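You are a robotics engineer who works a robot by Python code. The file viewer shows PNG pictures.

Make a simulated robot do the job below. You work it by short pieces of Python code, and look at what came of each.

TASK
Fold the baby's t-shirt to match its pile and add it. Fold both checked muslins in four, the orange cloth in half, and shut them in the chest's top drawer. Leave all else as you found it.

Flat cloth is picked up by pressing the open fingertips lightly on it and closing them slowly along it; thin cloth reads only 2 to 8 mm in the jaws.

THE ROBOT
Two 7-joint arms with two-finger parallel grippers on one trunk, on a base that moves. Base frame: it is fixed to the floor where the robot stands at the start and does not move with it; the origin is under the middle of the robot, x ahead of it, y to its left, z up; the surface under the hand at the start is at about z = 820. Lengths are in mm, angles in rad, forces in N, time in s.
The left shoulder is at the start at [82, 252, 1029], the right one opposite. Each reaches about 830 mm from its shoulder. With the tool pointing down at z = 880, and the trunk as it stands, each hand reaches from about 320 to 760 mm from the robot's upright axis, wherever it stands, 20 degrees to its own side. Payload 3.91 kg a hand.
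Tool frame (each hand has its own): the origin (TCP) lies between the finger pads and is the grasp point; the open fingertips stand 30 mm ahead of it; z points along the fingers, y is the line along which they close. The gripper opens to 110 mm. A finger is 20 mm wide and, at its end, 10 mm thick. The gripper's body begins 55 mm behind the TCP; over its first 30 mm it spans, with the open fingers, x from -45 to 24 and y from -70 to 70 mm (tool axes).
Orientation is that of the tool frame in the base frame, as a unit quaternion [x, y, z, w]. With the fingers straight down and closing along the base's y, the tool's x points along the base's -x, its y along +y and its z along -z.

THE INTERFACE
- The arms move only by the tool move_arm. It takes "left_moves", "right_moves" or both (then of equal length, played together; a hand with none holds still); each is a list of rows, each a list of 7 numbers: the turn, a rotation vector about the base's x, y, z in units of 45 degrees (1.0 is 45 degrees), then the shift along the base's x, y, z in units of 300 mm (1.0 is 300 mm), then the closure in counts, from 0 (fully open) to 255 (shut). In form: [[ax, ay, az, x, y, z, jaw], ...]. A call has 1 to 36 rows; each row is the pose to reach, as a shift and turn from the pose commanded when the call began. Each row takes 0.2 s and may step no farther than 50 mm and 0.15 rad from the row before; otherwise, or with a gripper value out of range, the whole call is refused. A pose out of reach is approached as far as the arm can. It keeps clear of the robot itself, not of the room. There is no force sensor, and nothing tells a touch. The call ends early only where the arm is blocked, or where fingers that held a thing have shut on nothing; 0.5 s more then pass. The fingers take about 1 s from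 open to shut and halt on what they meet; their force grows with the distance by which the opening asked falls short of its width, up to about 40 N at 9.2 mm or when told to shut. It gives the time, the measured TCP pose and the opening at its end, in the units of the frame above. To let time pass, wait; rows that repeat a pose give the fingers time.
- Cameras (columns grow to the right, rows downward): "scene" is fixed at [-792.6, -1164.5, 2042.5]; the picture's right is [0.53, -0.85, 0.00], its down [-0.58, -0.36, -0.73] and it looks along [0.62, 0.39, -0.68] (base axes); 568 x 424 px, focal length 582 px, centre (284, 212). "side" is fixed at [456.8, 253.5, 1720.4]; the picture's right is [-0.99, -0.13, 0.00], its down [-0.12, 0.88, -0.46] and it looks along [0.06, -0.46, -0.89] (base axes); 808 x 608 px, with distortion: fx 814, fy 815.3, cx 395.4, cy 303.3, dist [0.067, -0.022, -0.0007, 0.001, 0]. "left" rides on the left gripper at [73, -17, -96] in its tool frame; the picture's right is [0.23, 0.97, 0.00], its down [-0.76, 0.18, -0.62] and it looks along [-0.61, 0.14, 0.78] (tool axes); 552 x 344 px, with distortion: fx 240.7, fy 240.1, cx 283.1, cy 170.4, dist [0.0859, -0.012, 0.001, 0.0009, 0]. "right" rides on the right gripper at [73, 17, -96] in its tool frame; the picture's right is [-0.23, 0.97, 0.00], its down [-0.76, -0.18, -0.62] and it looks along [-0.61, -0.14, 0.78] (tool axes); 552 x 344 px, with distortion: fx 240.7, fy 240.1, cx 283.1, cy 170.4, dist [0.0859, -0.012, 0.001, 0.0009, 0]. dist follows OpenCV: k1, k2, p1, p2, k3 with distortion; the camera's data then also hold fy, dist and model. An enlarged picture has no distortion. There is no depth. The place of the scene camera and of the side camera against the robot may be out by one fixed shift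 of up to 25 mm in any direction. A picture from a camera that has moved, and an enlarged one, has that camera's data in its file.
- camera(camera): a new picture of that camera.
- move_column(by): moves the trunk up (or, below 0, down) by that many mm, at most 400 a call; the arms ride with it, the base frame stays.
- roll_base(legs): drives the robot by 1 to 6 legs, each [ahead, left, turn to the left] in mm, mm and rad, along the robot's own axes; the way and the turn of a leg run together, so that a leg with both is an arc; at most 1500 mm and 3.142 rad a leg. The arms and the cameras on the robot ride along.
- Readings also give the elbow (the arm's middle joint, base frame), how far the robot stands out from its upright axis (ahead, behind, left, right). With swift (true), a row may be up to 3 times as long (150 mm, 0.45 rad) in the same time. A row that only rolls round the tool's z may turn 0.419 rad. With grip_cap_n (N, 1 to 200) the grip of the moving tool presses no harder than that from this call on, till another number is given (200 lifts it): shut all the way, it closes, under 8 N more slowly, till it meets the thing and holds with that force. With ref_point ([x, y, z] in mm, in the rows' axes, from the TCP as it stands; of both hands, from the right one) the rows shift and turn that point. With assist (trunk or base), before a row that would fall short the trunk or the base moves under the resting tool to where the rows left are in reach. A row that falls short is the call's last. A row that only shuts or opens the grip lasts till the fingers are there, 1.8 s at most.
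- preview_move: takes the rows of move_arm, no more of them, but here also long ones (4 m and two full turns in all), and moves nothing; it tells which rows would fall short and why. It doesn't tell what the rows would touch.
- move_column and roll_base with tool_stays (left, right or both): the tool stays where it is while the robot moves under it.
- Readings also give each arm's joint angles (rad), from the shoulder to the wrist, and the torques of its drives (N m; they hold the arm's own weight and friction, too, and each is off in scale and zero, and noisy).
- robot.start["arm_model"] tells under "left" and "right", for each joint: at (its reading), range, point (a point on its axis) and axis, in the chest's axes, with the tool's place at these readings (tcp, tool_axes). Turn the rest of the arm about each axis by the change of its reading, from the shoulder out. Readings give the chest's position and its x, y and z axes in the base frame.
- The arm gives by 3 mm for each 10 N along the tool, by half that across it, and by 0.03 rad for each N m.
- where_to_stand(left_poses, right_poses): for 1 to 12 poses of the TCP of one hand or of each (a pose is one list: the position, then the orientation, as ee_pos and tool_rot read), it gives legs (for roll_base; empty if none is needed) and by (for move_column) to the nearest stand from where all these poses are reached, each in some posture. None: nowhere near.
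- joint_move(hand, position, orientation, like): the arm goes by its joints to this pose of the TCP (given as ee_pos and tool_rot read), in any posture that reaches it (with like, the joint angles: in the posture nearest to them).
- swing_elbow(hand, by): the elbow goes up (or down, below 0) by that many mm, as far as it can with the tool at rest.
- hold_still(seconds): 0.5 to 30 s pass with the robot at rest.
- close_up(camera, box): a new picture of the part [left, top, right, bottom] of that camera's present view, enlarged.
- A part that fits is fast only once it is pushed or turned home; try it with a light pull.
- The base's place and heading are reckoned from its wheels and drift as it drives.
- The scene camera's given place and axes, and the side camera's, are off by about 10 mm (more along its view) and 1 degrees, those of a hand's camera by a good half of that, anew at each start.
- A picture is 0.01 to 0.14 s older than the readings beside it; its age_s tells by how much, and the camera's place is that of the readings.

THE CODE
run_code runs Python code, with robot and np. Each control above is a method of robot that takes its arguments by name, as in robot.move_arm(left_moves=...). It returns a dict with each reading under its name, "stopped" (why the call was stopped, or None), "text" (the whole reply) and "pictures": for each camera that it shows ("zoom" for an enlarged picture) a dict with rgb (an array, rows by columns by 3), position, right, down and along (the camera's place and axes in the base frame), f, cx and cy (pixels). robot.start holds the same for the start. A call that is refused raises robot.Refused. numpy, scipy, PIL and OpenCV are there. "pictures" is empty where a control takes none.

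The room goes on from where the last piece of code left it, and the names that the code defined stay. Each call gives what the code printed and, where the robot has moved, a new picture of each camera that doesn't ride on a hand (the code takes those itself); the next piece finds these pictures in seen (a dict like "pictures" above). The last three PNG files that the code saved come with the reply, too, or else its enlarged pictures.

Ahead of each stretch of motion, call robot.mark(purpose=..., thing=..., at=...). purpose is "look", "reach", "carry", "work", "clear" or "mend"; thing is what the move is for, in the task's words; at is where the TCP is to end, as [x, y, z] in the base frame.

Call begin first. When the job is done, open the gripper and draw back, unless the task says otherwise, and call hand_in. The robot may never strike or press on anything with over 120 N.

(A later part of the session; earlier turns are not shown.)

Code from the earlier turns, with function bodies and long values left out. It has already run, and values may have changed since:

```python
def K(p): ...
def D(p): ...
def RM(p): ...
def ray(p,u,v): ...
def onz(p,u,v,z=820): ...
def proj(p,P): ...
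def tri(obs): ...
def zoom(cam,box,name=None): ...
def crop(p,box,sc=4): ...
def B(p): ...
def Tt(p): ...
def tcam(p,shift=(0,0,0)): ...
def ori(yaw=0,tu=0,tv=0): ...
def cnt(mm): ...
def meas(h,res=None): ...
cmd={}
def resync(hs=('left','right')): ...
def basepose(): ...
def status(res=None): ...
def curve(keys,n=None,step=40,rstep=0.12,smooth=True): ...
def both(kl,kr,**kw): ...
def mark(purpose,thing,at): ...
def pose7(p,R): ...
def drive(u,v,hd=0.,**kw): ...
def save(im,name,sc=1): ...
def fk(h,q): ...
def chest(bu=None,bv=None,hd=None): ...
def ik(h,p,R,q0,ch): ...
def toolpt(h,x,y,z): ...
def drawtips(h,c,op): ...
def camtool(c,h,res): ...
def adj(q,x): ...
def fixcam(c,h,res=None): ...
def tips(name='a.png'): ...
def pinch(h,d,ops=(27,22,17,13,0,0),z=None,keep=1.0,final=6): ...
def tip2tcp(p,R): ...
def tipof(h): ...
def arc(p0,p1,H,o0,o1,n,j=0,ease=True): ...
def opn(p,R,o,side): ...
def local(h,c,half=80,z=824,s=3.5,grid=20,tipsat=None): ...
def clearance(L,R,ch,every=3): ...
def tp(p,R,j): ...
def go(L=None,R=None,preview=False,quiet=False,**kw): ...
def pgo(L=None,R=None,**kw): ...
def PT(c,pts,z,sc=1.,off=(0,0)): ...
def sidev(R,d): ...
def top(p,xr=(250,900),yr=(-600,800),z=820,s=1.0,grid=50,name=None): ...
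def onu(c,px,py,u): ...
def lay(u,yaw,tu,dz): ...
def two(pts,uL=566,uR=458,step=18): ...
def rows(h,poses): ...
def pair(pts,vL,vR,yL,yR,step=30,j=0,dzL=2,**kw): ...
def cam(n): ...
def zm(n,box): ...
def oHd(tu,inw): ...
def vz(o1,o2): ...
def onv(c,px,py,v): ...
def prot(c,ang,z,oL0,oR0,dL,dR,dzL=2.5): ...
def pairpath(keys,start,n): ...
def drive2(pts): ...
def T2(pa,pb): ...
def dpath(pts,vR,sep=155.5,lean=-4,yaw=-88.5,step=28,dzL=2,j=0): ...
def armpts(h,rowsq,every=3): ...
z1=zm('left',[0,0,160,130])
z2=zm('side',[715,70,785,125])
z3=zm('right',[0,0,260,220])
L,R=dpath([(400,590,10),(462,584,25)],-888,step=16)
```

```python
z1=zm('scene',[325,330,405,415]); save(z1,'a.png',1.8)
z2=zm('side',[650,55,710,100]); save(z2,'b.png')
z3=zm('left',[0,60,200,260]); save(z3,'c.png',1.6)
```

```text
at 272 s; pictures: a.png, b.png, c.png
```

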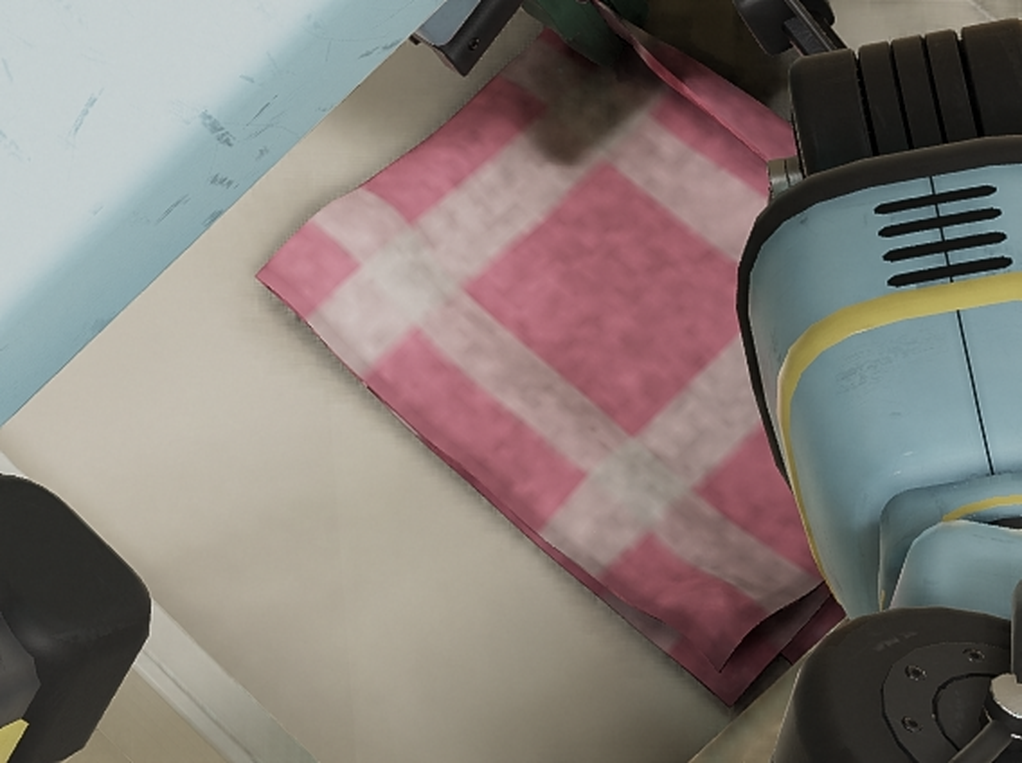

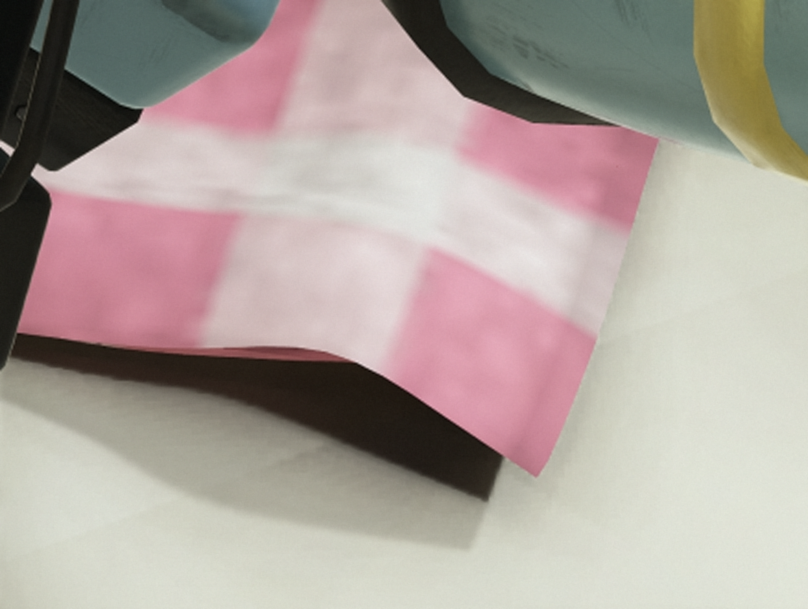

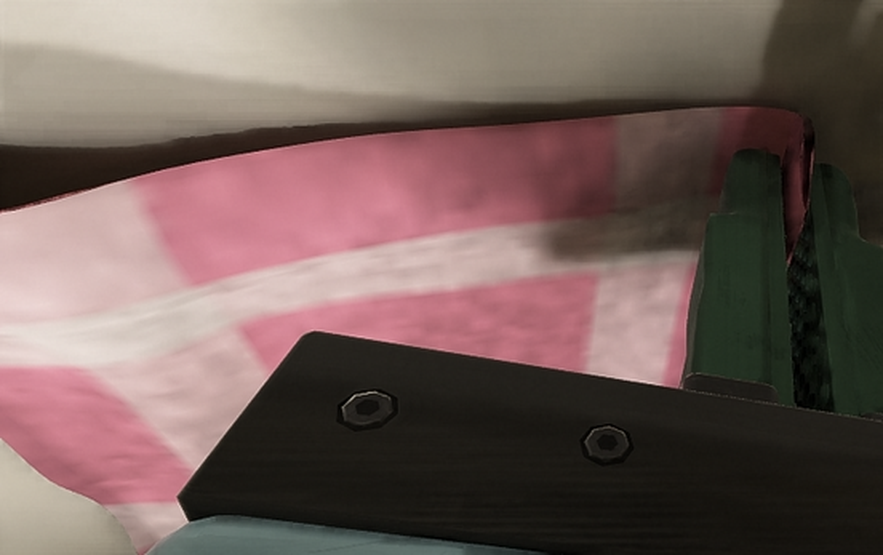

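```python
L,R=dpath([(400,612,12),(335,700,-3),(255,768,-18),(178,770,-28)],-888,step=30)
if go(L,R,preview=True):
    armpts('right',R,4)
    mark('mend','pink checked muslin',R[-1][0]); go(L,R)
    a=cam('left');b=cam('right')
    save(np.concatenate([a['rgb'],b['rgb']],1),'a.png',1.4)
    zs=zm('side',[660,0,808,140]); save(zs,'b.png')
    save(zm('scene',[290,310,430,424]),'c.png',1.5)
```

```text
every row is in reach
right 0 tip [ 432. -888.  594.] elb [  142. -1098.   913.] j5 [  226. -1053.   874.] j6 [ 360. -910.  801.] j7 [ 378. -905.  749.] e 0.0
right 4 tip [ 352. -888.  677.] elb [  148. -1137.   958.] j5 [  228. -1077.   935.] j6 [ 349. -911.  896.] j7 [ 350. -905.  841.] e 0.0
right 8 tip [ 267. -888.  766.] elb [  147. -1161.   991.] j5 [  222. -1091.   984.] j6 [ 327. -911.  976.] j7 [ 312. -905.  923.] e 0.0
right 11 tip [ 178. -888.  770.] elb [  137. -1183.   978.] j5 [  202. -1103.   970.] j6 [ 281. -910.  963.] j7 [ 255. -905.  915.] e 0.0
left pos [ 192.9 -727.1  798. ] err [-0.  -1.1  0.3] rerr 0.001 z [-0.47 -0.22 -0.86] x [-0.08  0.98 -0.2 ] open 4.0 q [ 2.09  0.52 -1.68  1.7   2.03 -1.43 -0.43] elb [ 141. -414. 1005.]
right pos [ 193.2 -891.1  795.7] err [ 1.1 -0.1 -0.6] rerr 0.010 z [-0.46  0.11 -0.88] x [0.01 0.99 0.12] open 4.8 q [ 2.    0.47 -1.55  1.66 -1.24  1.61 -0.41] elb [  138. -1184.   981.]
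t 274.8 base [-246. -804.] -0.011 chest z 1042.1 stopped None
at 279 s; pictures: scene, side, a.png, b.png, c.png
```

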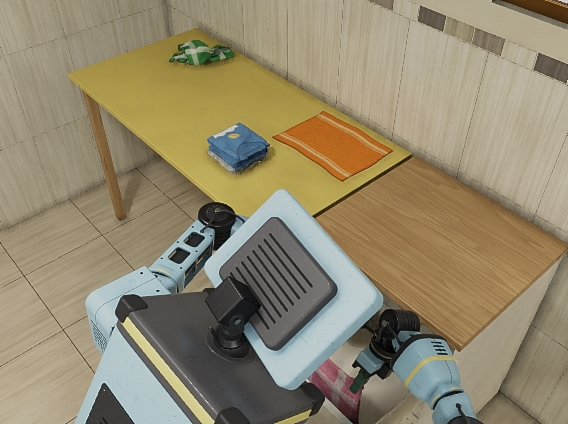

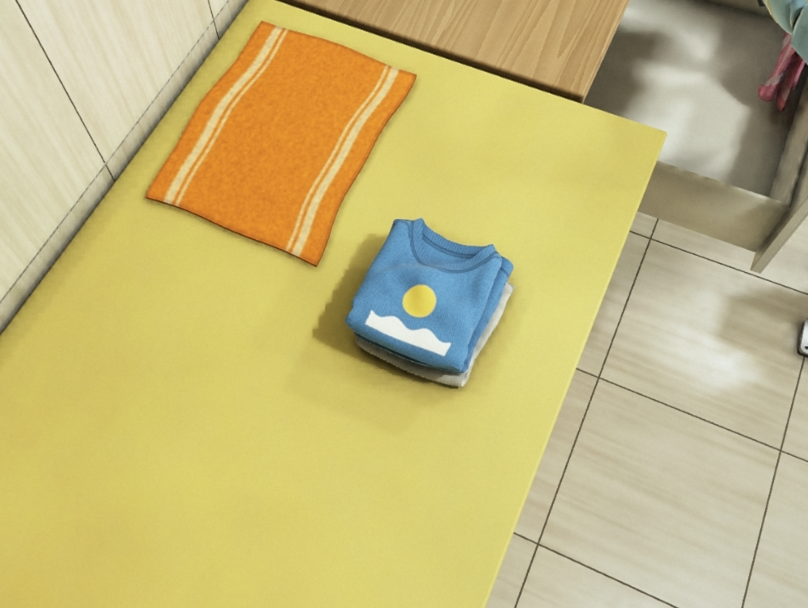

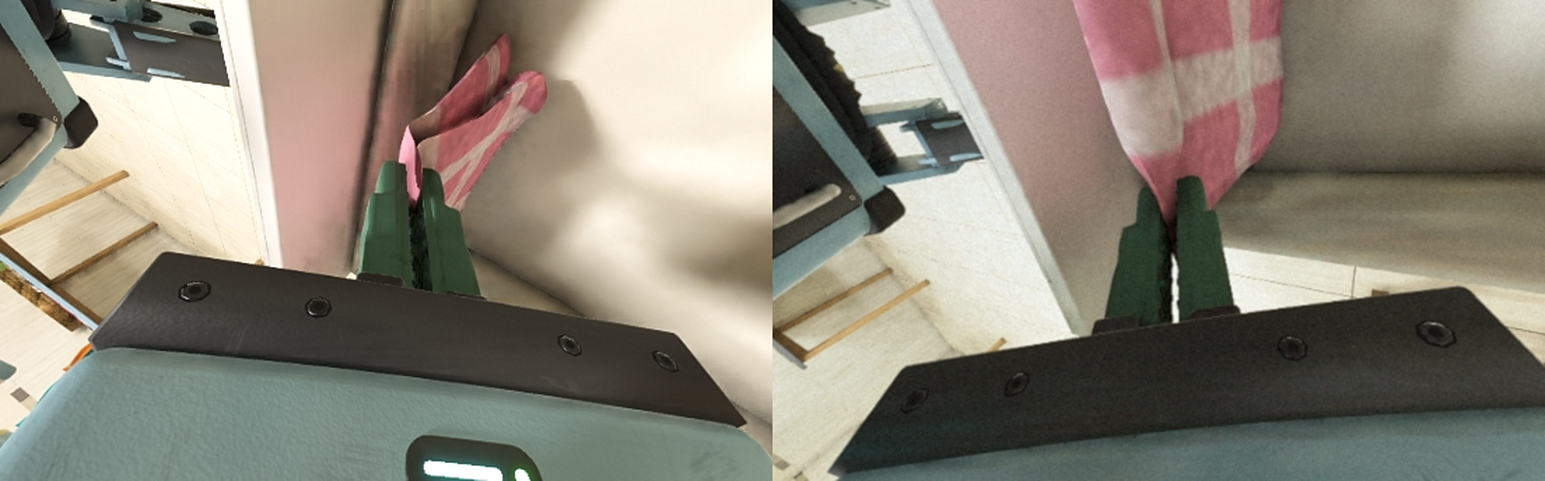

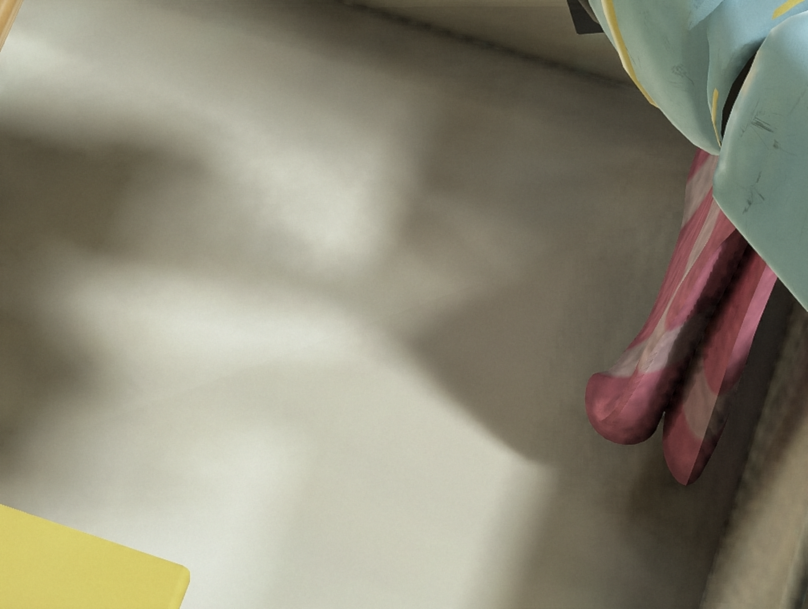

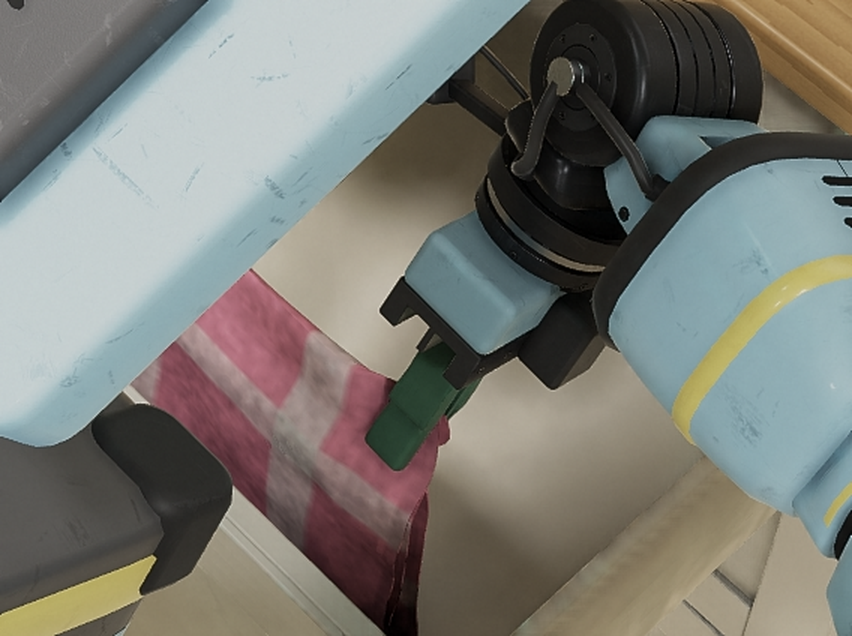

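```python
z1=zm('left',[310,10,410,110]); save(z1,'a.png',1.6)
z2=zm('side',[745,60,805,120]); save(z2,'b.png')
print(tri([(a,540/1.4,78/1.4),(zs,600,375)]), tri([(a,505/1.4,35/1.4),(zs,688,485)]))
```

```text
(array([ 199.23092209, -708.9011189 ,  673.97585717]), [3.44091995428637, 3.440919954286421]) (array([ 156.27773285, -712.02512583,  629.58348451]), [10.89767607238963, 10.897676072389562])
at 279 s; pictures: a.png, b.png
```

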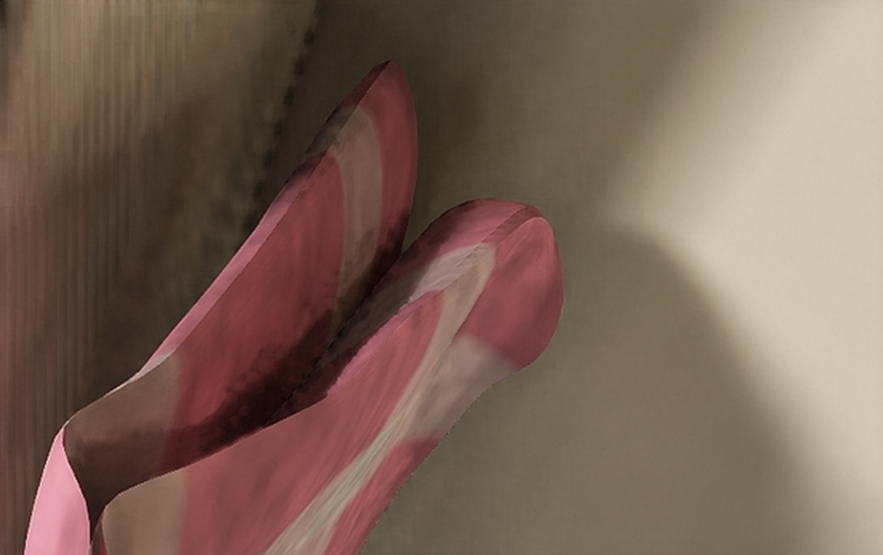

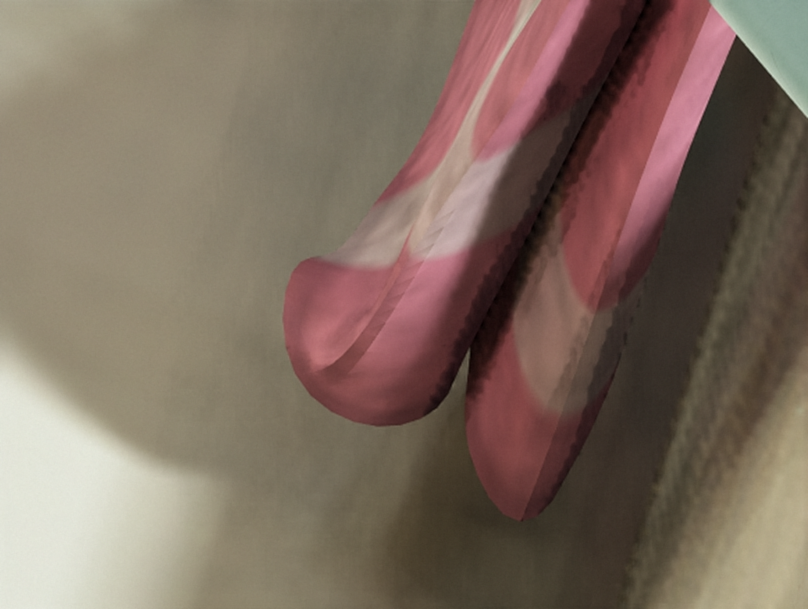

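```python
L1,R1=dpath([(300,770,4),(430,764,38)],-888,step=34)
sv=dict(cmd); cmd['left']=L1[-1]; cmd['right']=R1[-1]
L2,R2=dpath([(400,739,35),(340,713,27),(285,668,16),(242,593,4)],-888,step=20,dzL=3)
cmd.update(sv); L=L1+L2; R=R1+R2
if go(L,R,preview=True):
    armpts('right',R,4); armpts('left',L,30)
    mark('mend','pink checked muslin',R[-1][0]); go(L,R)
    a=cam('left');b=cam('right')
    save(np.concatenate([a['rgb'],b['rgb']],1),'a.png',1.4)
    zs=zm('side',[600,0,798,140]); save(zs,'b.png')
    save(zm('scene',[290,310,430,424]),'c.png',1.5)
```

```text
every row is in reach
right 0 tip [ 203. -888.  770.] elb [  140. -1184.   989.] j5 [  204. -1104.   981.] j6 [ 283. -910.  974.] j7 [ 263. -905.  923.] e 0.0
right 4 tip [ 304. -888.  770.] elb [  142. -1184.  1007.] j5 [  206. -1104.   999.] j6 [ 285. -911.  988.] j7 [ 289. -905.  934.] e 0.0
right 8 tip [ 405. -888.  766.] elb [  143. -1177.   997.] j5 [  209. -1100.   981.] j6 [ 291. -910.  952.] j7 [ 319. -904.  906.] e 0.0
right 12 tip [ 381. -888.  730.] elb [  137. -1185.   977.] j5 [  197. -1104.   953.] j6 [ 264. -910.  915.] j7 [ 293. -904.  869.] e 0.0
right 16 tip [ 309. -888.  692.] elb [  130. -1195.   963.] j5 [  181. -1109.   937.] j6 [ 229. -910.  895.] j7 [ 249. -905.  844.] e 0.0
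right 20 tip [ 259. -888.  630.] elb [  124. -1190.   934.] j5 [  174. -1107.   899.] j6 [ 222. -911.  846.] j7 [ 231. -905.  792.] e 0.0
right 22 tip [ 242. -888.  593.] elb [  121. -1182.   915.] j5 [  172. -1102.   875.] j6 [ 227. -911.  811.] j7 [ 230. -905.  757.] e 0.0
left 0 tip [ 204. -733.  772.] elb [ 141. -414. 1013.] j5 [ 205. -492.  998.] j6 [ 283. -684.  972.] j7 [ 264. -696.  922.] e 0.0
left 22 tip [ 243. -732.  596.] elb [ 129. -420.  938.] j5 [ 179. -497.  891.] j6 [ 228. -683.  810.] j7 [ 232. -695.  756.] e 0.0
left pos [ 240.7 -725.9  624.9] err [-0.2 -0.1 -0.3] rerr 0.004 z [ 0.07 -0.23 -0.97] x [-0.02  0.97 -0.23] open 4.0 q [ 1.91  0.5  -1.92  1.7   1.24 -0.91 -0.21] elb [ 133. -423.  944.]
right pos [ 239.6 -890.7  624.2] err [-0.3  0.5  1.4] rerr 0.006 z [ 0.08  0.1  -0.99] x [-0.03  0.99  0.1 ] open 4.8 q [ 1.8   0.46 -1.77  1.68 -2.    1.14 -0.28] elb [  121. -1182.   916.]
t 284.1 base [-246. -804.] -0.011 chest z 1042.4 stopped None
at 284 s; pictures: scene, side, a.png, b.png, c.png
```

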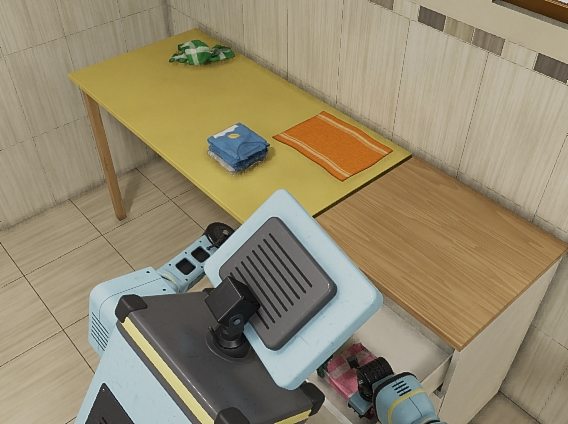

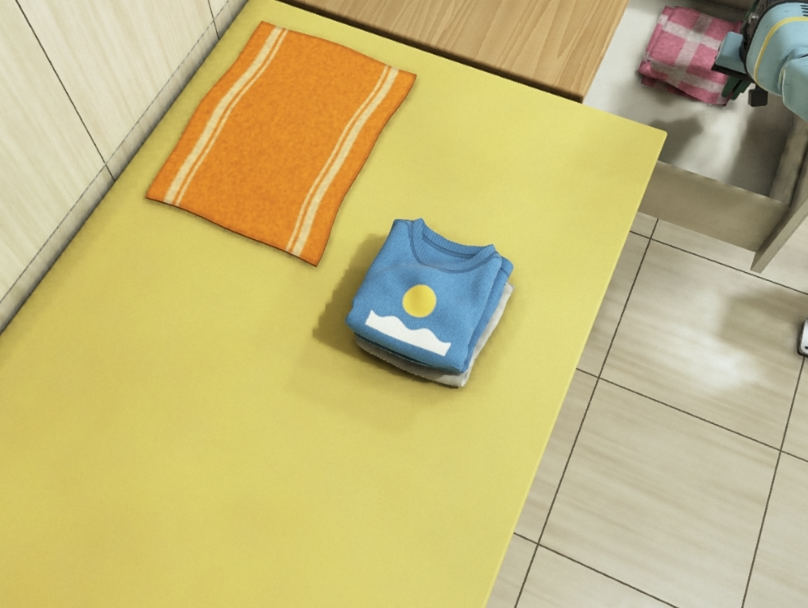

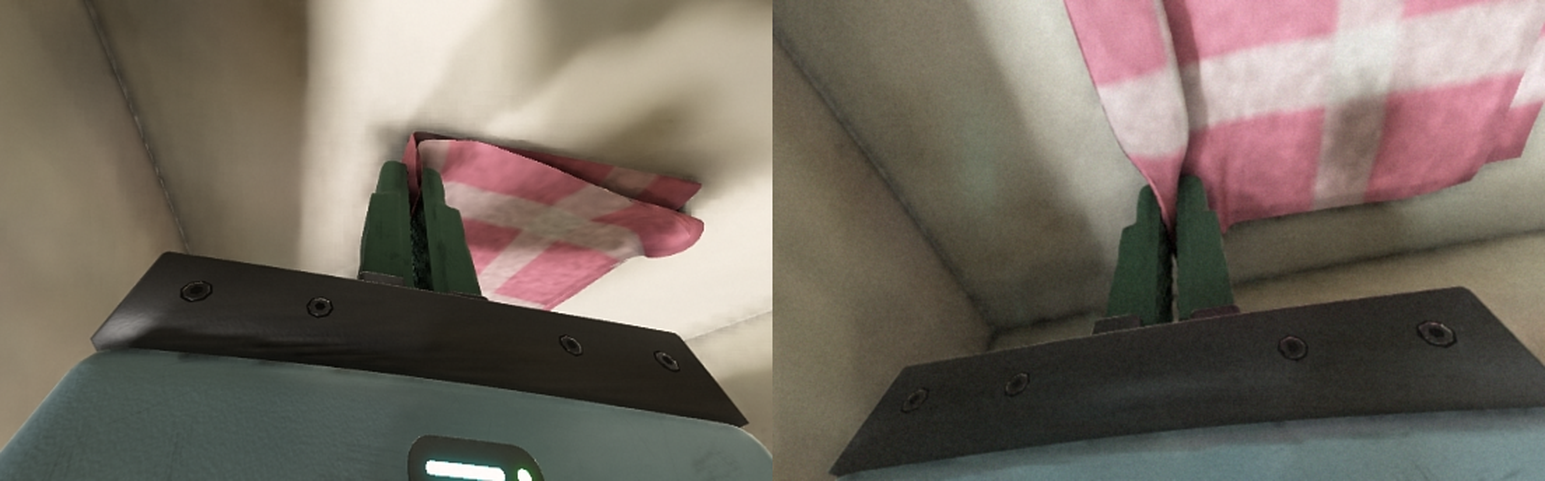

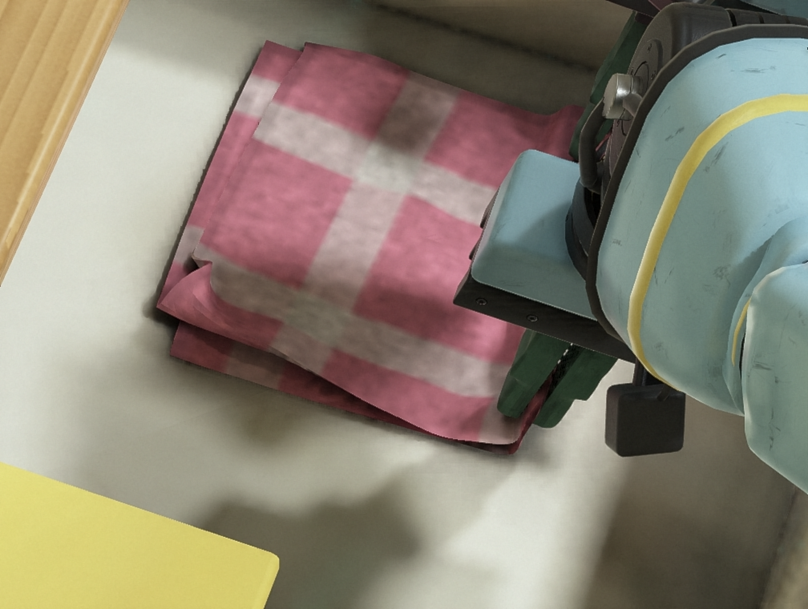

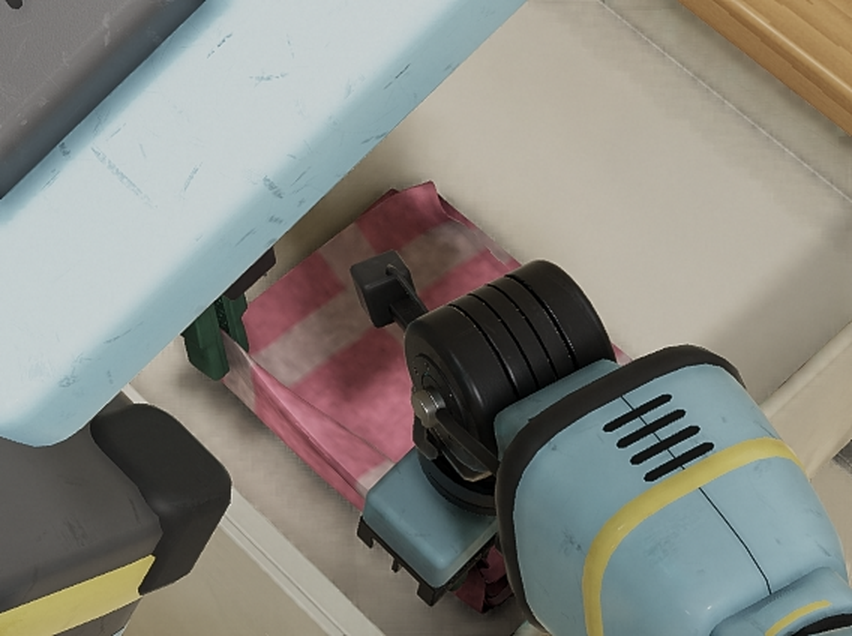

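```python
def release(h,d,o=46,up=(0,0,60),n=3):
    p,Rr,j=cmd[h]; s=sidev(Rr,d); out=[]
    for oo in (16,32,o): out.append((opn(p,Rr,oo,s),Rr,oo))
    q=out[-1][0]; out.append((q,Rr,o))
    for i in range(1,n+1): out.append((q+np.array(up,float)*i/n,Rr,o))
    return out
L=release('left',[1,0,0],up=(0,0,66)); R=release('right',[1,0,0],up=(0,0,66))
mark('clear','pink checked muslin',R[-1][0]); pgo(L,R)
a=cam('left');b=cam('right')
save(np.concatenate([a['rgb'],b['rgb']],1),'a.png',1.4)
zs=zm('side',[620,0,778,120]); save(zs,'b.png')
save(zm('scene',[290,310,430,424]),'c.png',1.5)
```

```text
every row is in reach
left pos [ 219.5 -726.6  690.1] err [-0.5 -0.1  0.3] rerr 0.004 z [ 0.07 -0.23 -0.97] x [-0.02  0.97 -0.23] open 45.8 q [ 2.02  0.56 -1.89  1.9   1.28 -1.01 -0.11] elb [ 132. -403.  980.]
right pos [ 219.1 -892.2  687. ] err [ 0.2 -0.6 -0.2] rerr 0.005 z [ 0.07  0.11 -0.99] x [-0.03  0.99  0.11] open 45.5 q [ 1.9   0.53 -1.73  1.87 -1.93  1.24 -0.19] elb [  123. -1201.   947.]
t 286.1 base [-246. -804.] -0.011 chest z 1041.6 stopped None
at 286 s; pictures: scene, side, a.png, b.png, c.png
```

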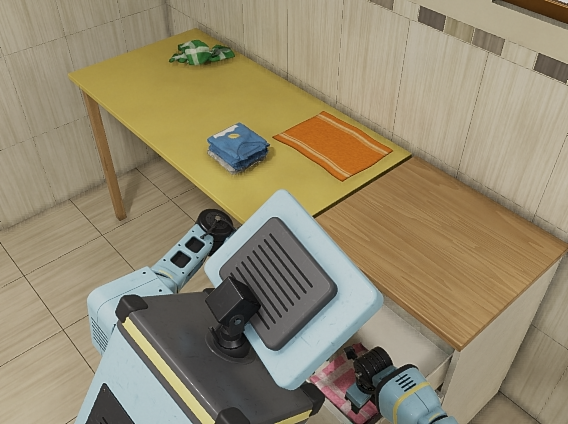

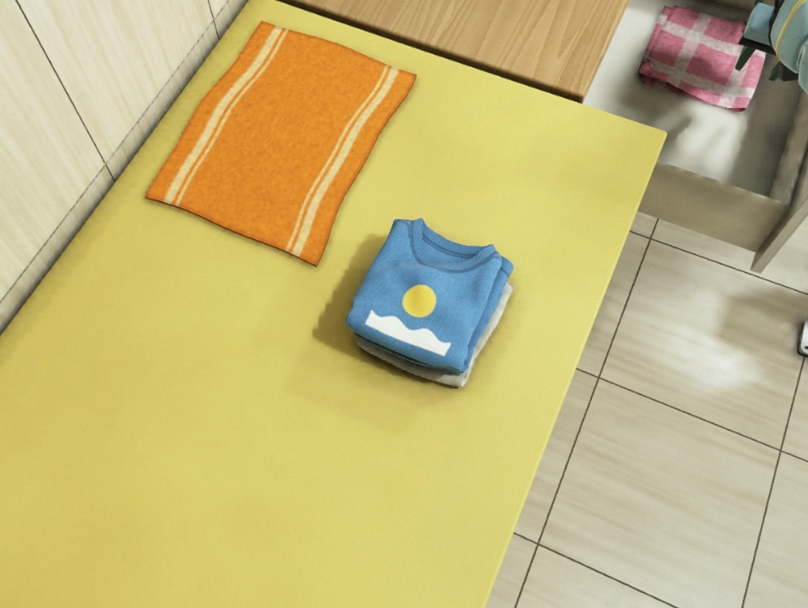

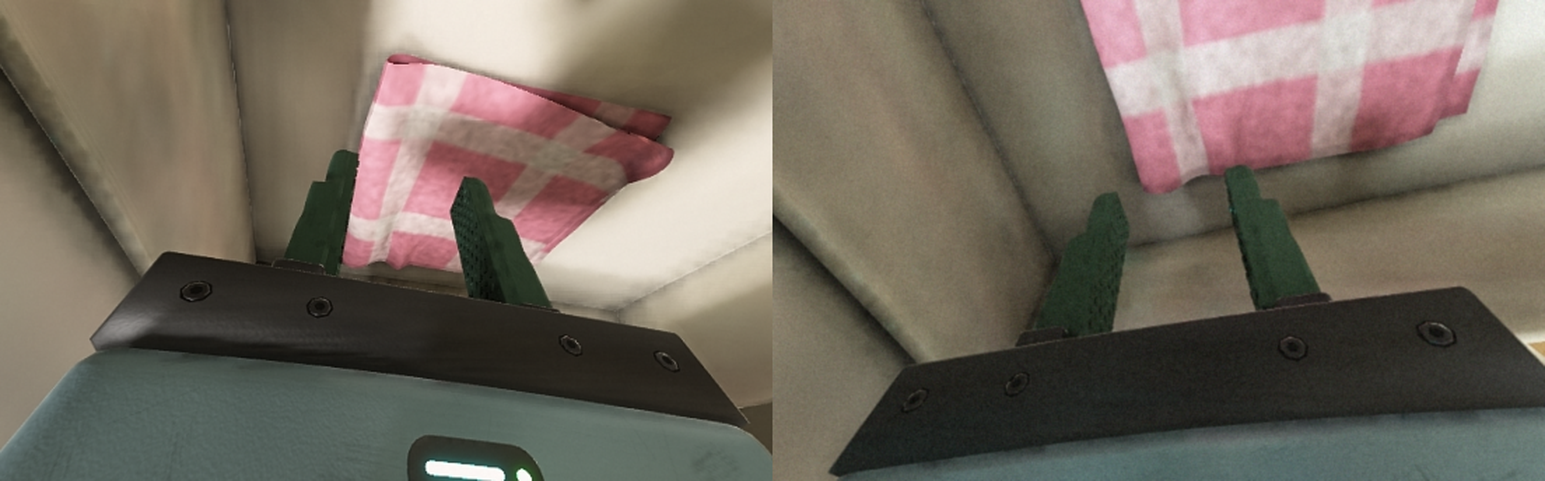

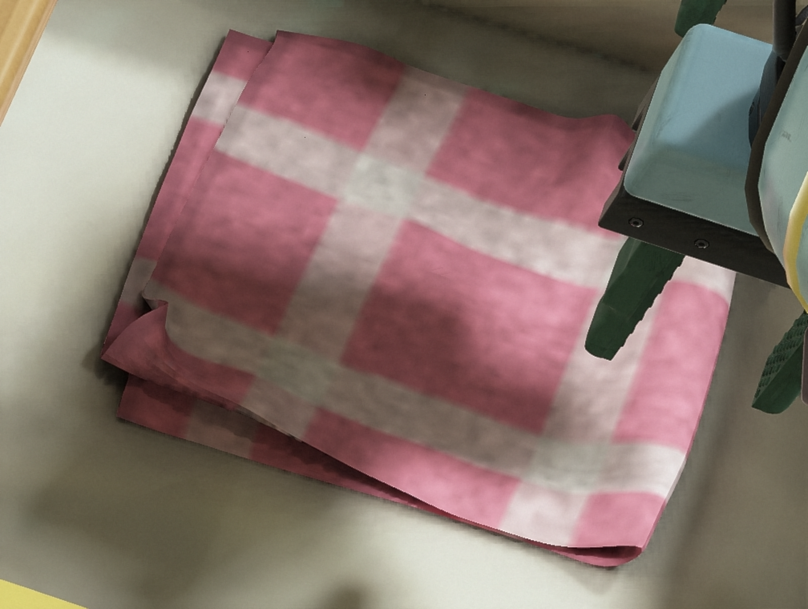

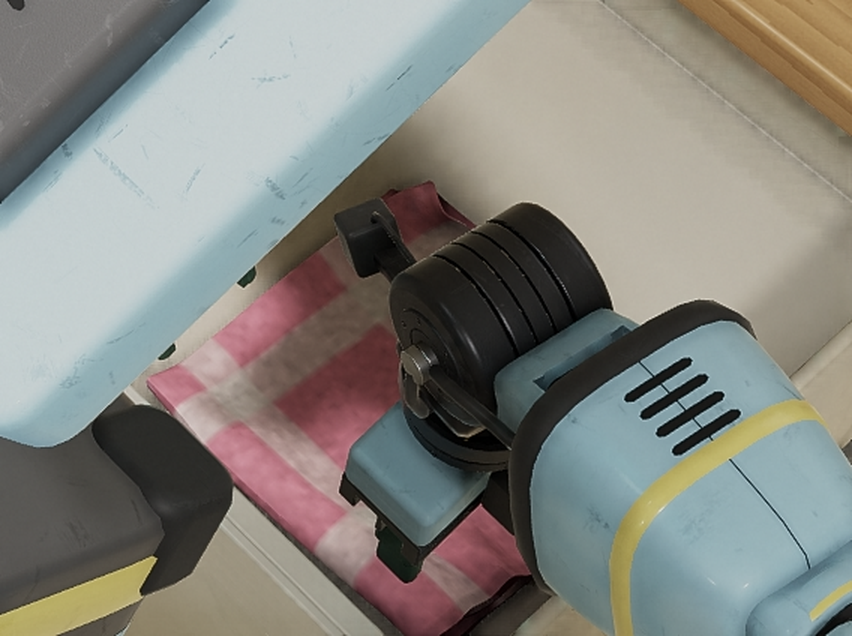

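```python
top(zs,xr=(150,470),yr=(-960,-640),z=583,s=2.6,grid=20,name='a.png')
z1=zm('left',[400,60,510,150]); save(z1,'b.png',1.6)
z2=zm('side',[630,45,690,95]); save(z2,'c.png')
```

```text
at 286 s; pictures: a.png, b.png, c.png
```

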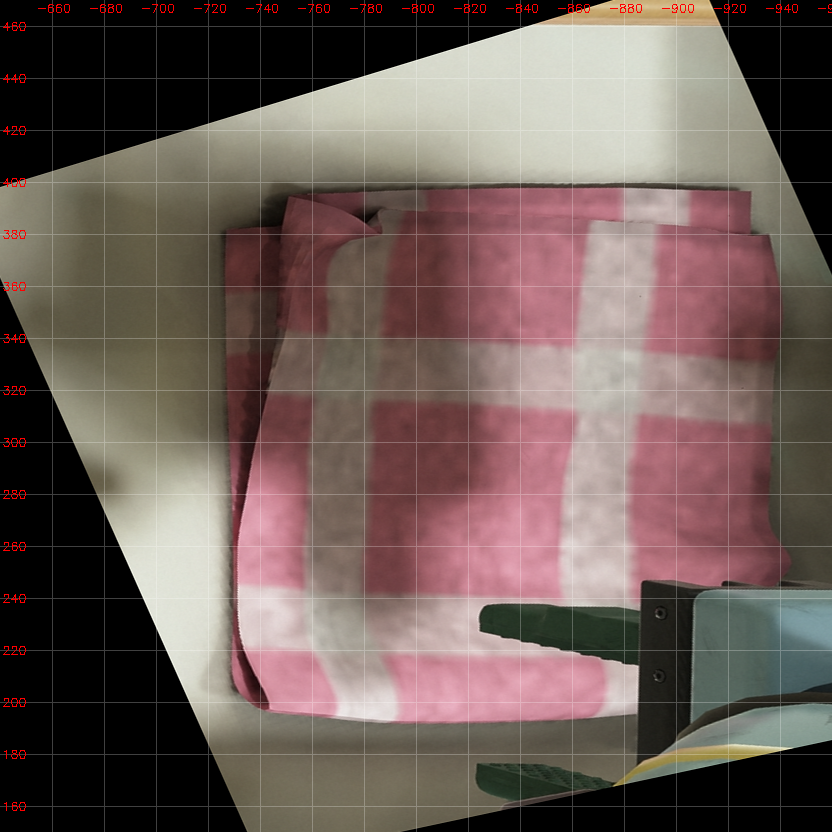

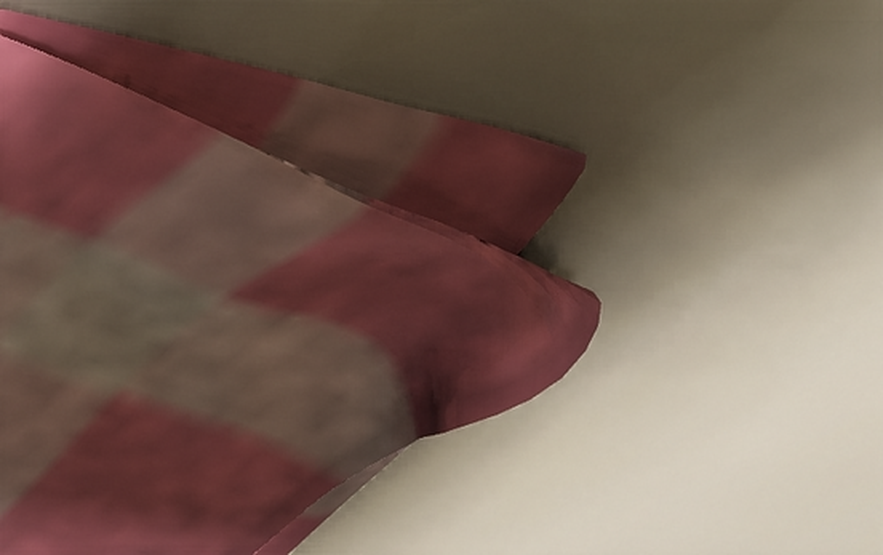

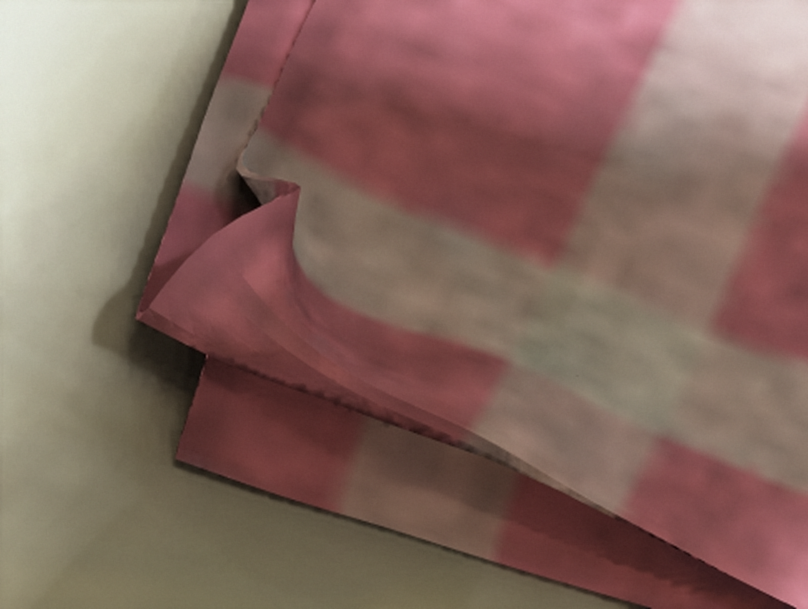

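```python
g=zm('scene',[158,25,248,85]); save(g,'a.png',2)
top(g,xr=(620,980),yr=(450,830),z=830,s=2.4,grid=50,name='b.png')
```

```text
at 286 s; pictures: a.png, b.png
```

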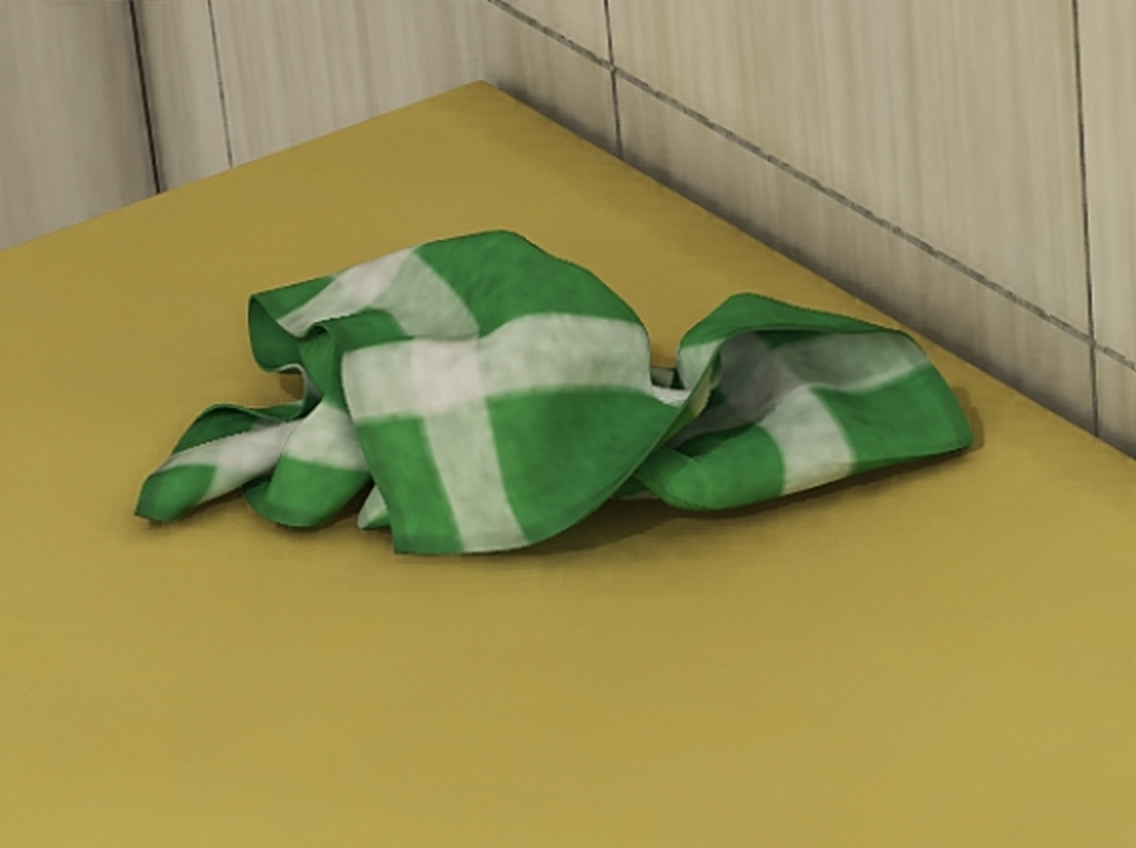

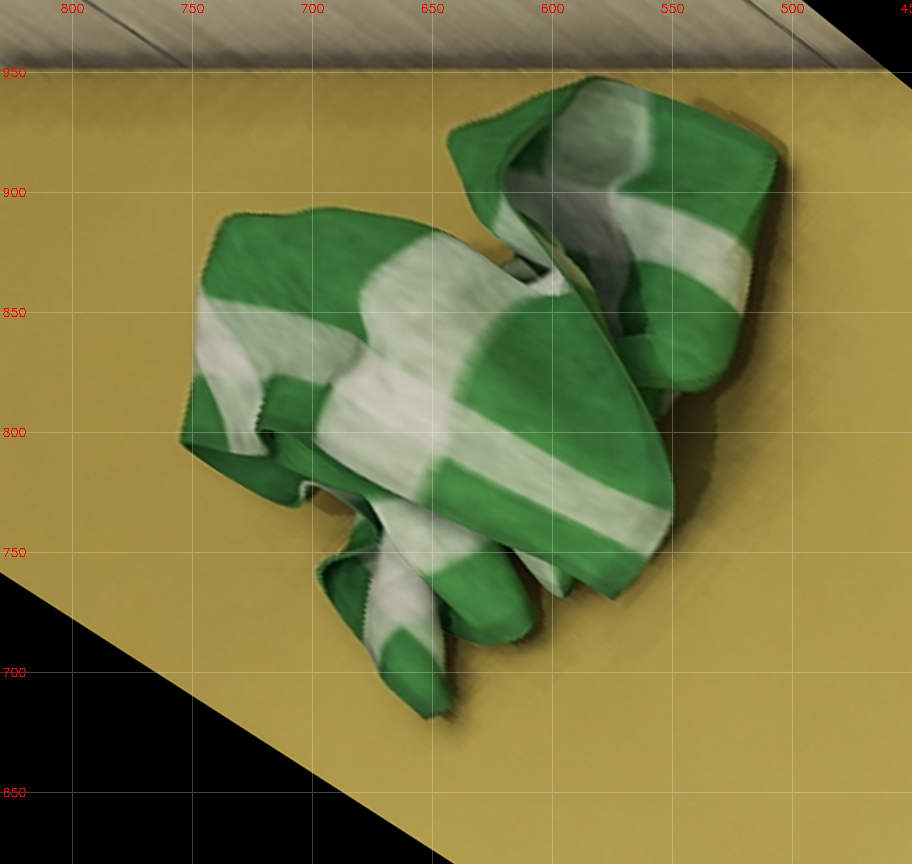

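```python
b0,_=basepose()
kl=[cmd['left'],tp([235,-727,830],ori(-88,5,-8),36),tp([300,-725,950],ori(-40,8,0),30),tp([b0[0]+560,b0[1]+85,1000],ori(55,8,0),30)]
kr=[cmd['right'],tp([225,-892,830],ori(-88,3,4),36),tp([215,-930,950],ori(-100,0,0),30),tp([b0[0]+440,b0[1]-160,1000],ori(-119,0,0),30)]
L,R=both(kl,kr,step=45,rstep=0.14); print(len(L))
if go(L,R,preview=True):
    mark('clear','pink checked muslin',L[-1][0]); go(L,R)
    mark('reach','green checked muslin',[690,585,1030])
    drive2([(-245,-100),(130,500)])
    a=cam('left'); save(a,'a.png',2)
```

```text
22
every row is in reach
Traceback (most recent call last):
  File "code122", line 6, in <module>
    mark('clear','pink checked muslin',L[-1][0]); go(L,R)
                                                  ~~^^^^^
  File "code27", line 16, in go
    res=robot.move_arm(**a,**kw); S['last']=res
Refused: row 1 steps farther than a row can; nothing moved
at 286 s; pictures: scene, side
```

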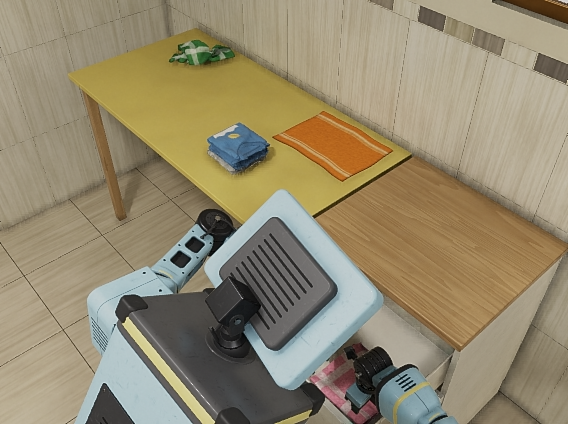

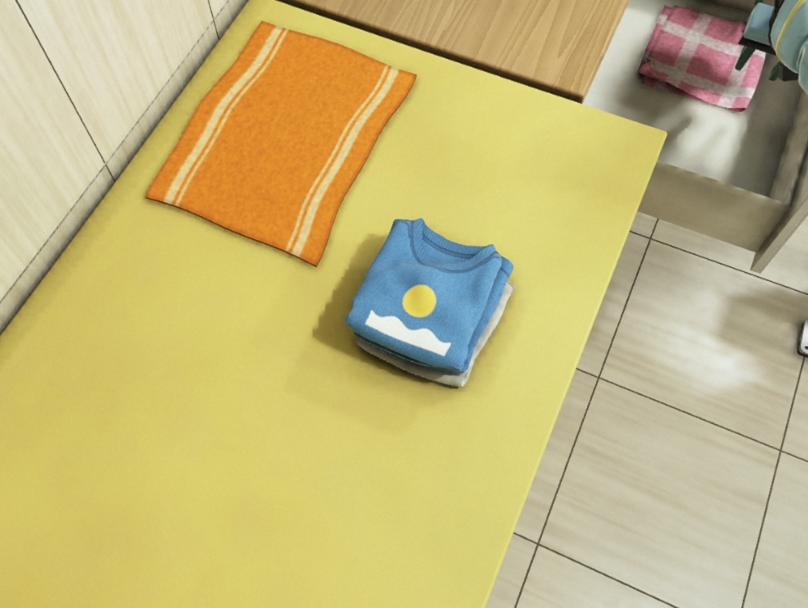

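```python
def fit(kl,kr,step=46,rstep=0.14):
    n=max([len(curve(k,step=step,rstep=rstep)) for k in(kl,kr) if k])
    while True:
        out=[curve(k,n=n,step=step,rstep=rstep) if k else None for k in(kl,kr)]; ok=True
        for k,X in zip((kl,kr),out):
            if X:
                Y=[k[0]]+X
                ok&=all(np.linalg.norm(Y[i+1][0]-Y[i][0])<49.5 and (Y[i+1][1]*Y[i][1].inv()).magnitude()<0.148 for i in range(n))
        if ok: return out
        n+=1
L,R=fit(kl,kr); print(len(L))
if go(L,R,preview=True):
    mark('clear','pink checked muslin',L[-1][0]); go(L,R)
    mark('reach','green checked muslin',[690,585,1030])
    drive2([(-245,-100),(130,500)])
    a=cam('left'); save(a,'a.png',2)
```

```text
24
every row is in reach
left pos [ 309.6 -719.5 1030.1] err [-0.2 -0.4  0.4] rerr 0.007 z [ 0.13 -0.   -0.99] x [-0.57 -0.82 -0.08] open 30.8 q [ 2.71  0.37 -1.79  1.49  1.96 -1.54  2.03] elb [ 115. -462. 1193.]
right pos [ 194.2 -964.5 1029.5] err [ 0.2 -0.4 -0.5] rerr 0.004 z [-0. -0. -1.] x [ 0.48  0.88 -0.  ] open 30.5 q [ 2.56  0.67 -1.47  1.92 -1.15  1.79  0.23] elb [   87. -1243.  1143.]
t 291.4 base [-246. -804.] -0.011 chest z 1042.5 stopped None
left pos [ 680.3  578.7 1029.7] err [0. 0. 0.] rerr 0.000 z [ 0.13 -0.   -0.99] x [-0.57 -0.82 -0.08] open 30.8 q [ 2.71  0.37 -1.79  1.49  1.96 -1.54  2.03] elb [ 484.  834. 1192.]
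right pos [ 566.4  333.4 1029.7] err [0. 0. 0.] rerr 0.000 z [ 0. -0. -1.] x [ 0.48  0.88 -0.  ] open 30.5 q [ 2.56  0.67 -1.47  1.92 -1.15  1.79  0.23] elb [ 461.   53. 1142.]
t 303.2 base [124. 489.] 0.001 chest z 1042.6 stopped None
at 303 s; pictures: scene, side, a.png
```

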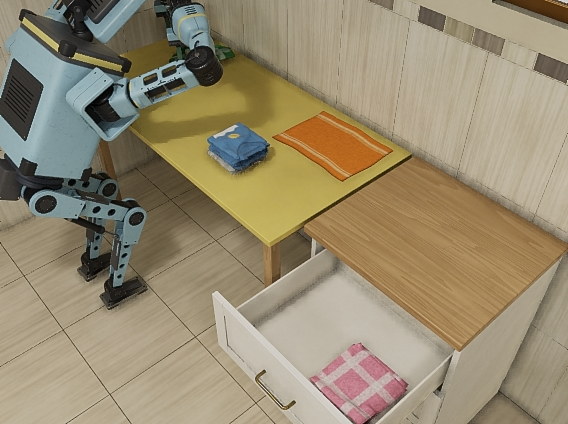

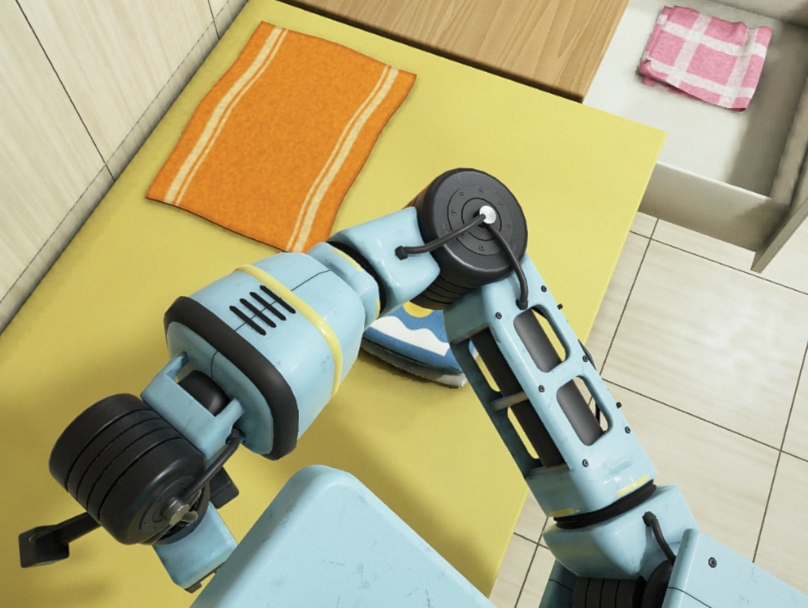

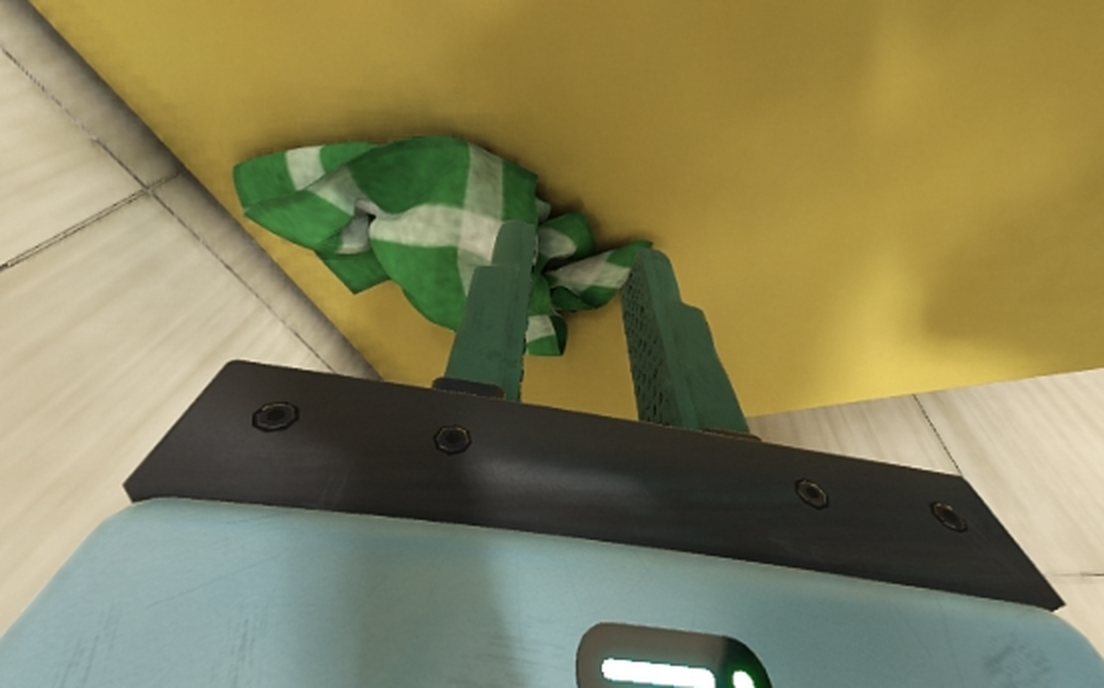

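```python
gl=zm('left',[105,45,345,200]); im=np.rot90(gl['rgb'],2).copy(); save(im,'a.png',2.2)
gl2=zm('left',[235,65,345,190]); save(np.rot90(gl2['rgb'],2).copy(),'c.png',2.2)
top(gl,xr=(620,980),yr=(450,830),z=830,s=2.4,grid=50,name='b.png')
```

```text
at 303 s; pictures: a.png, c.png, b.png
```

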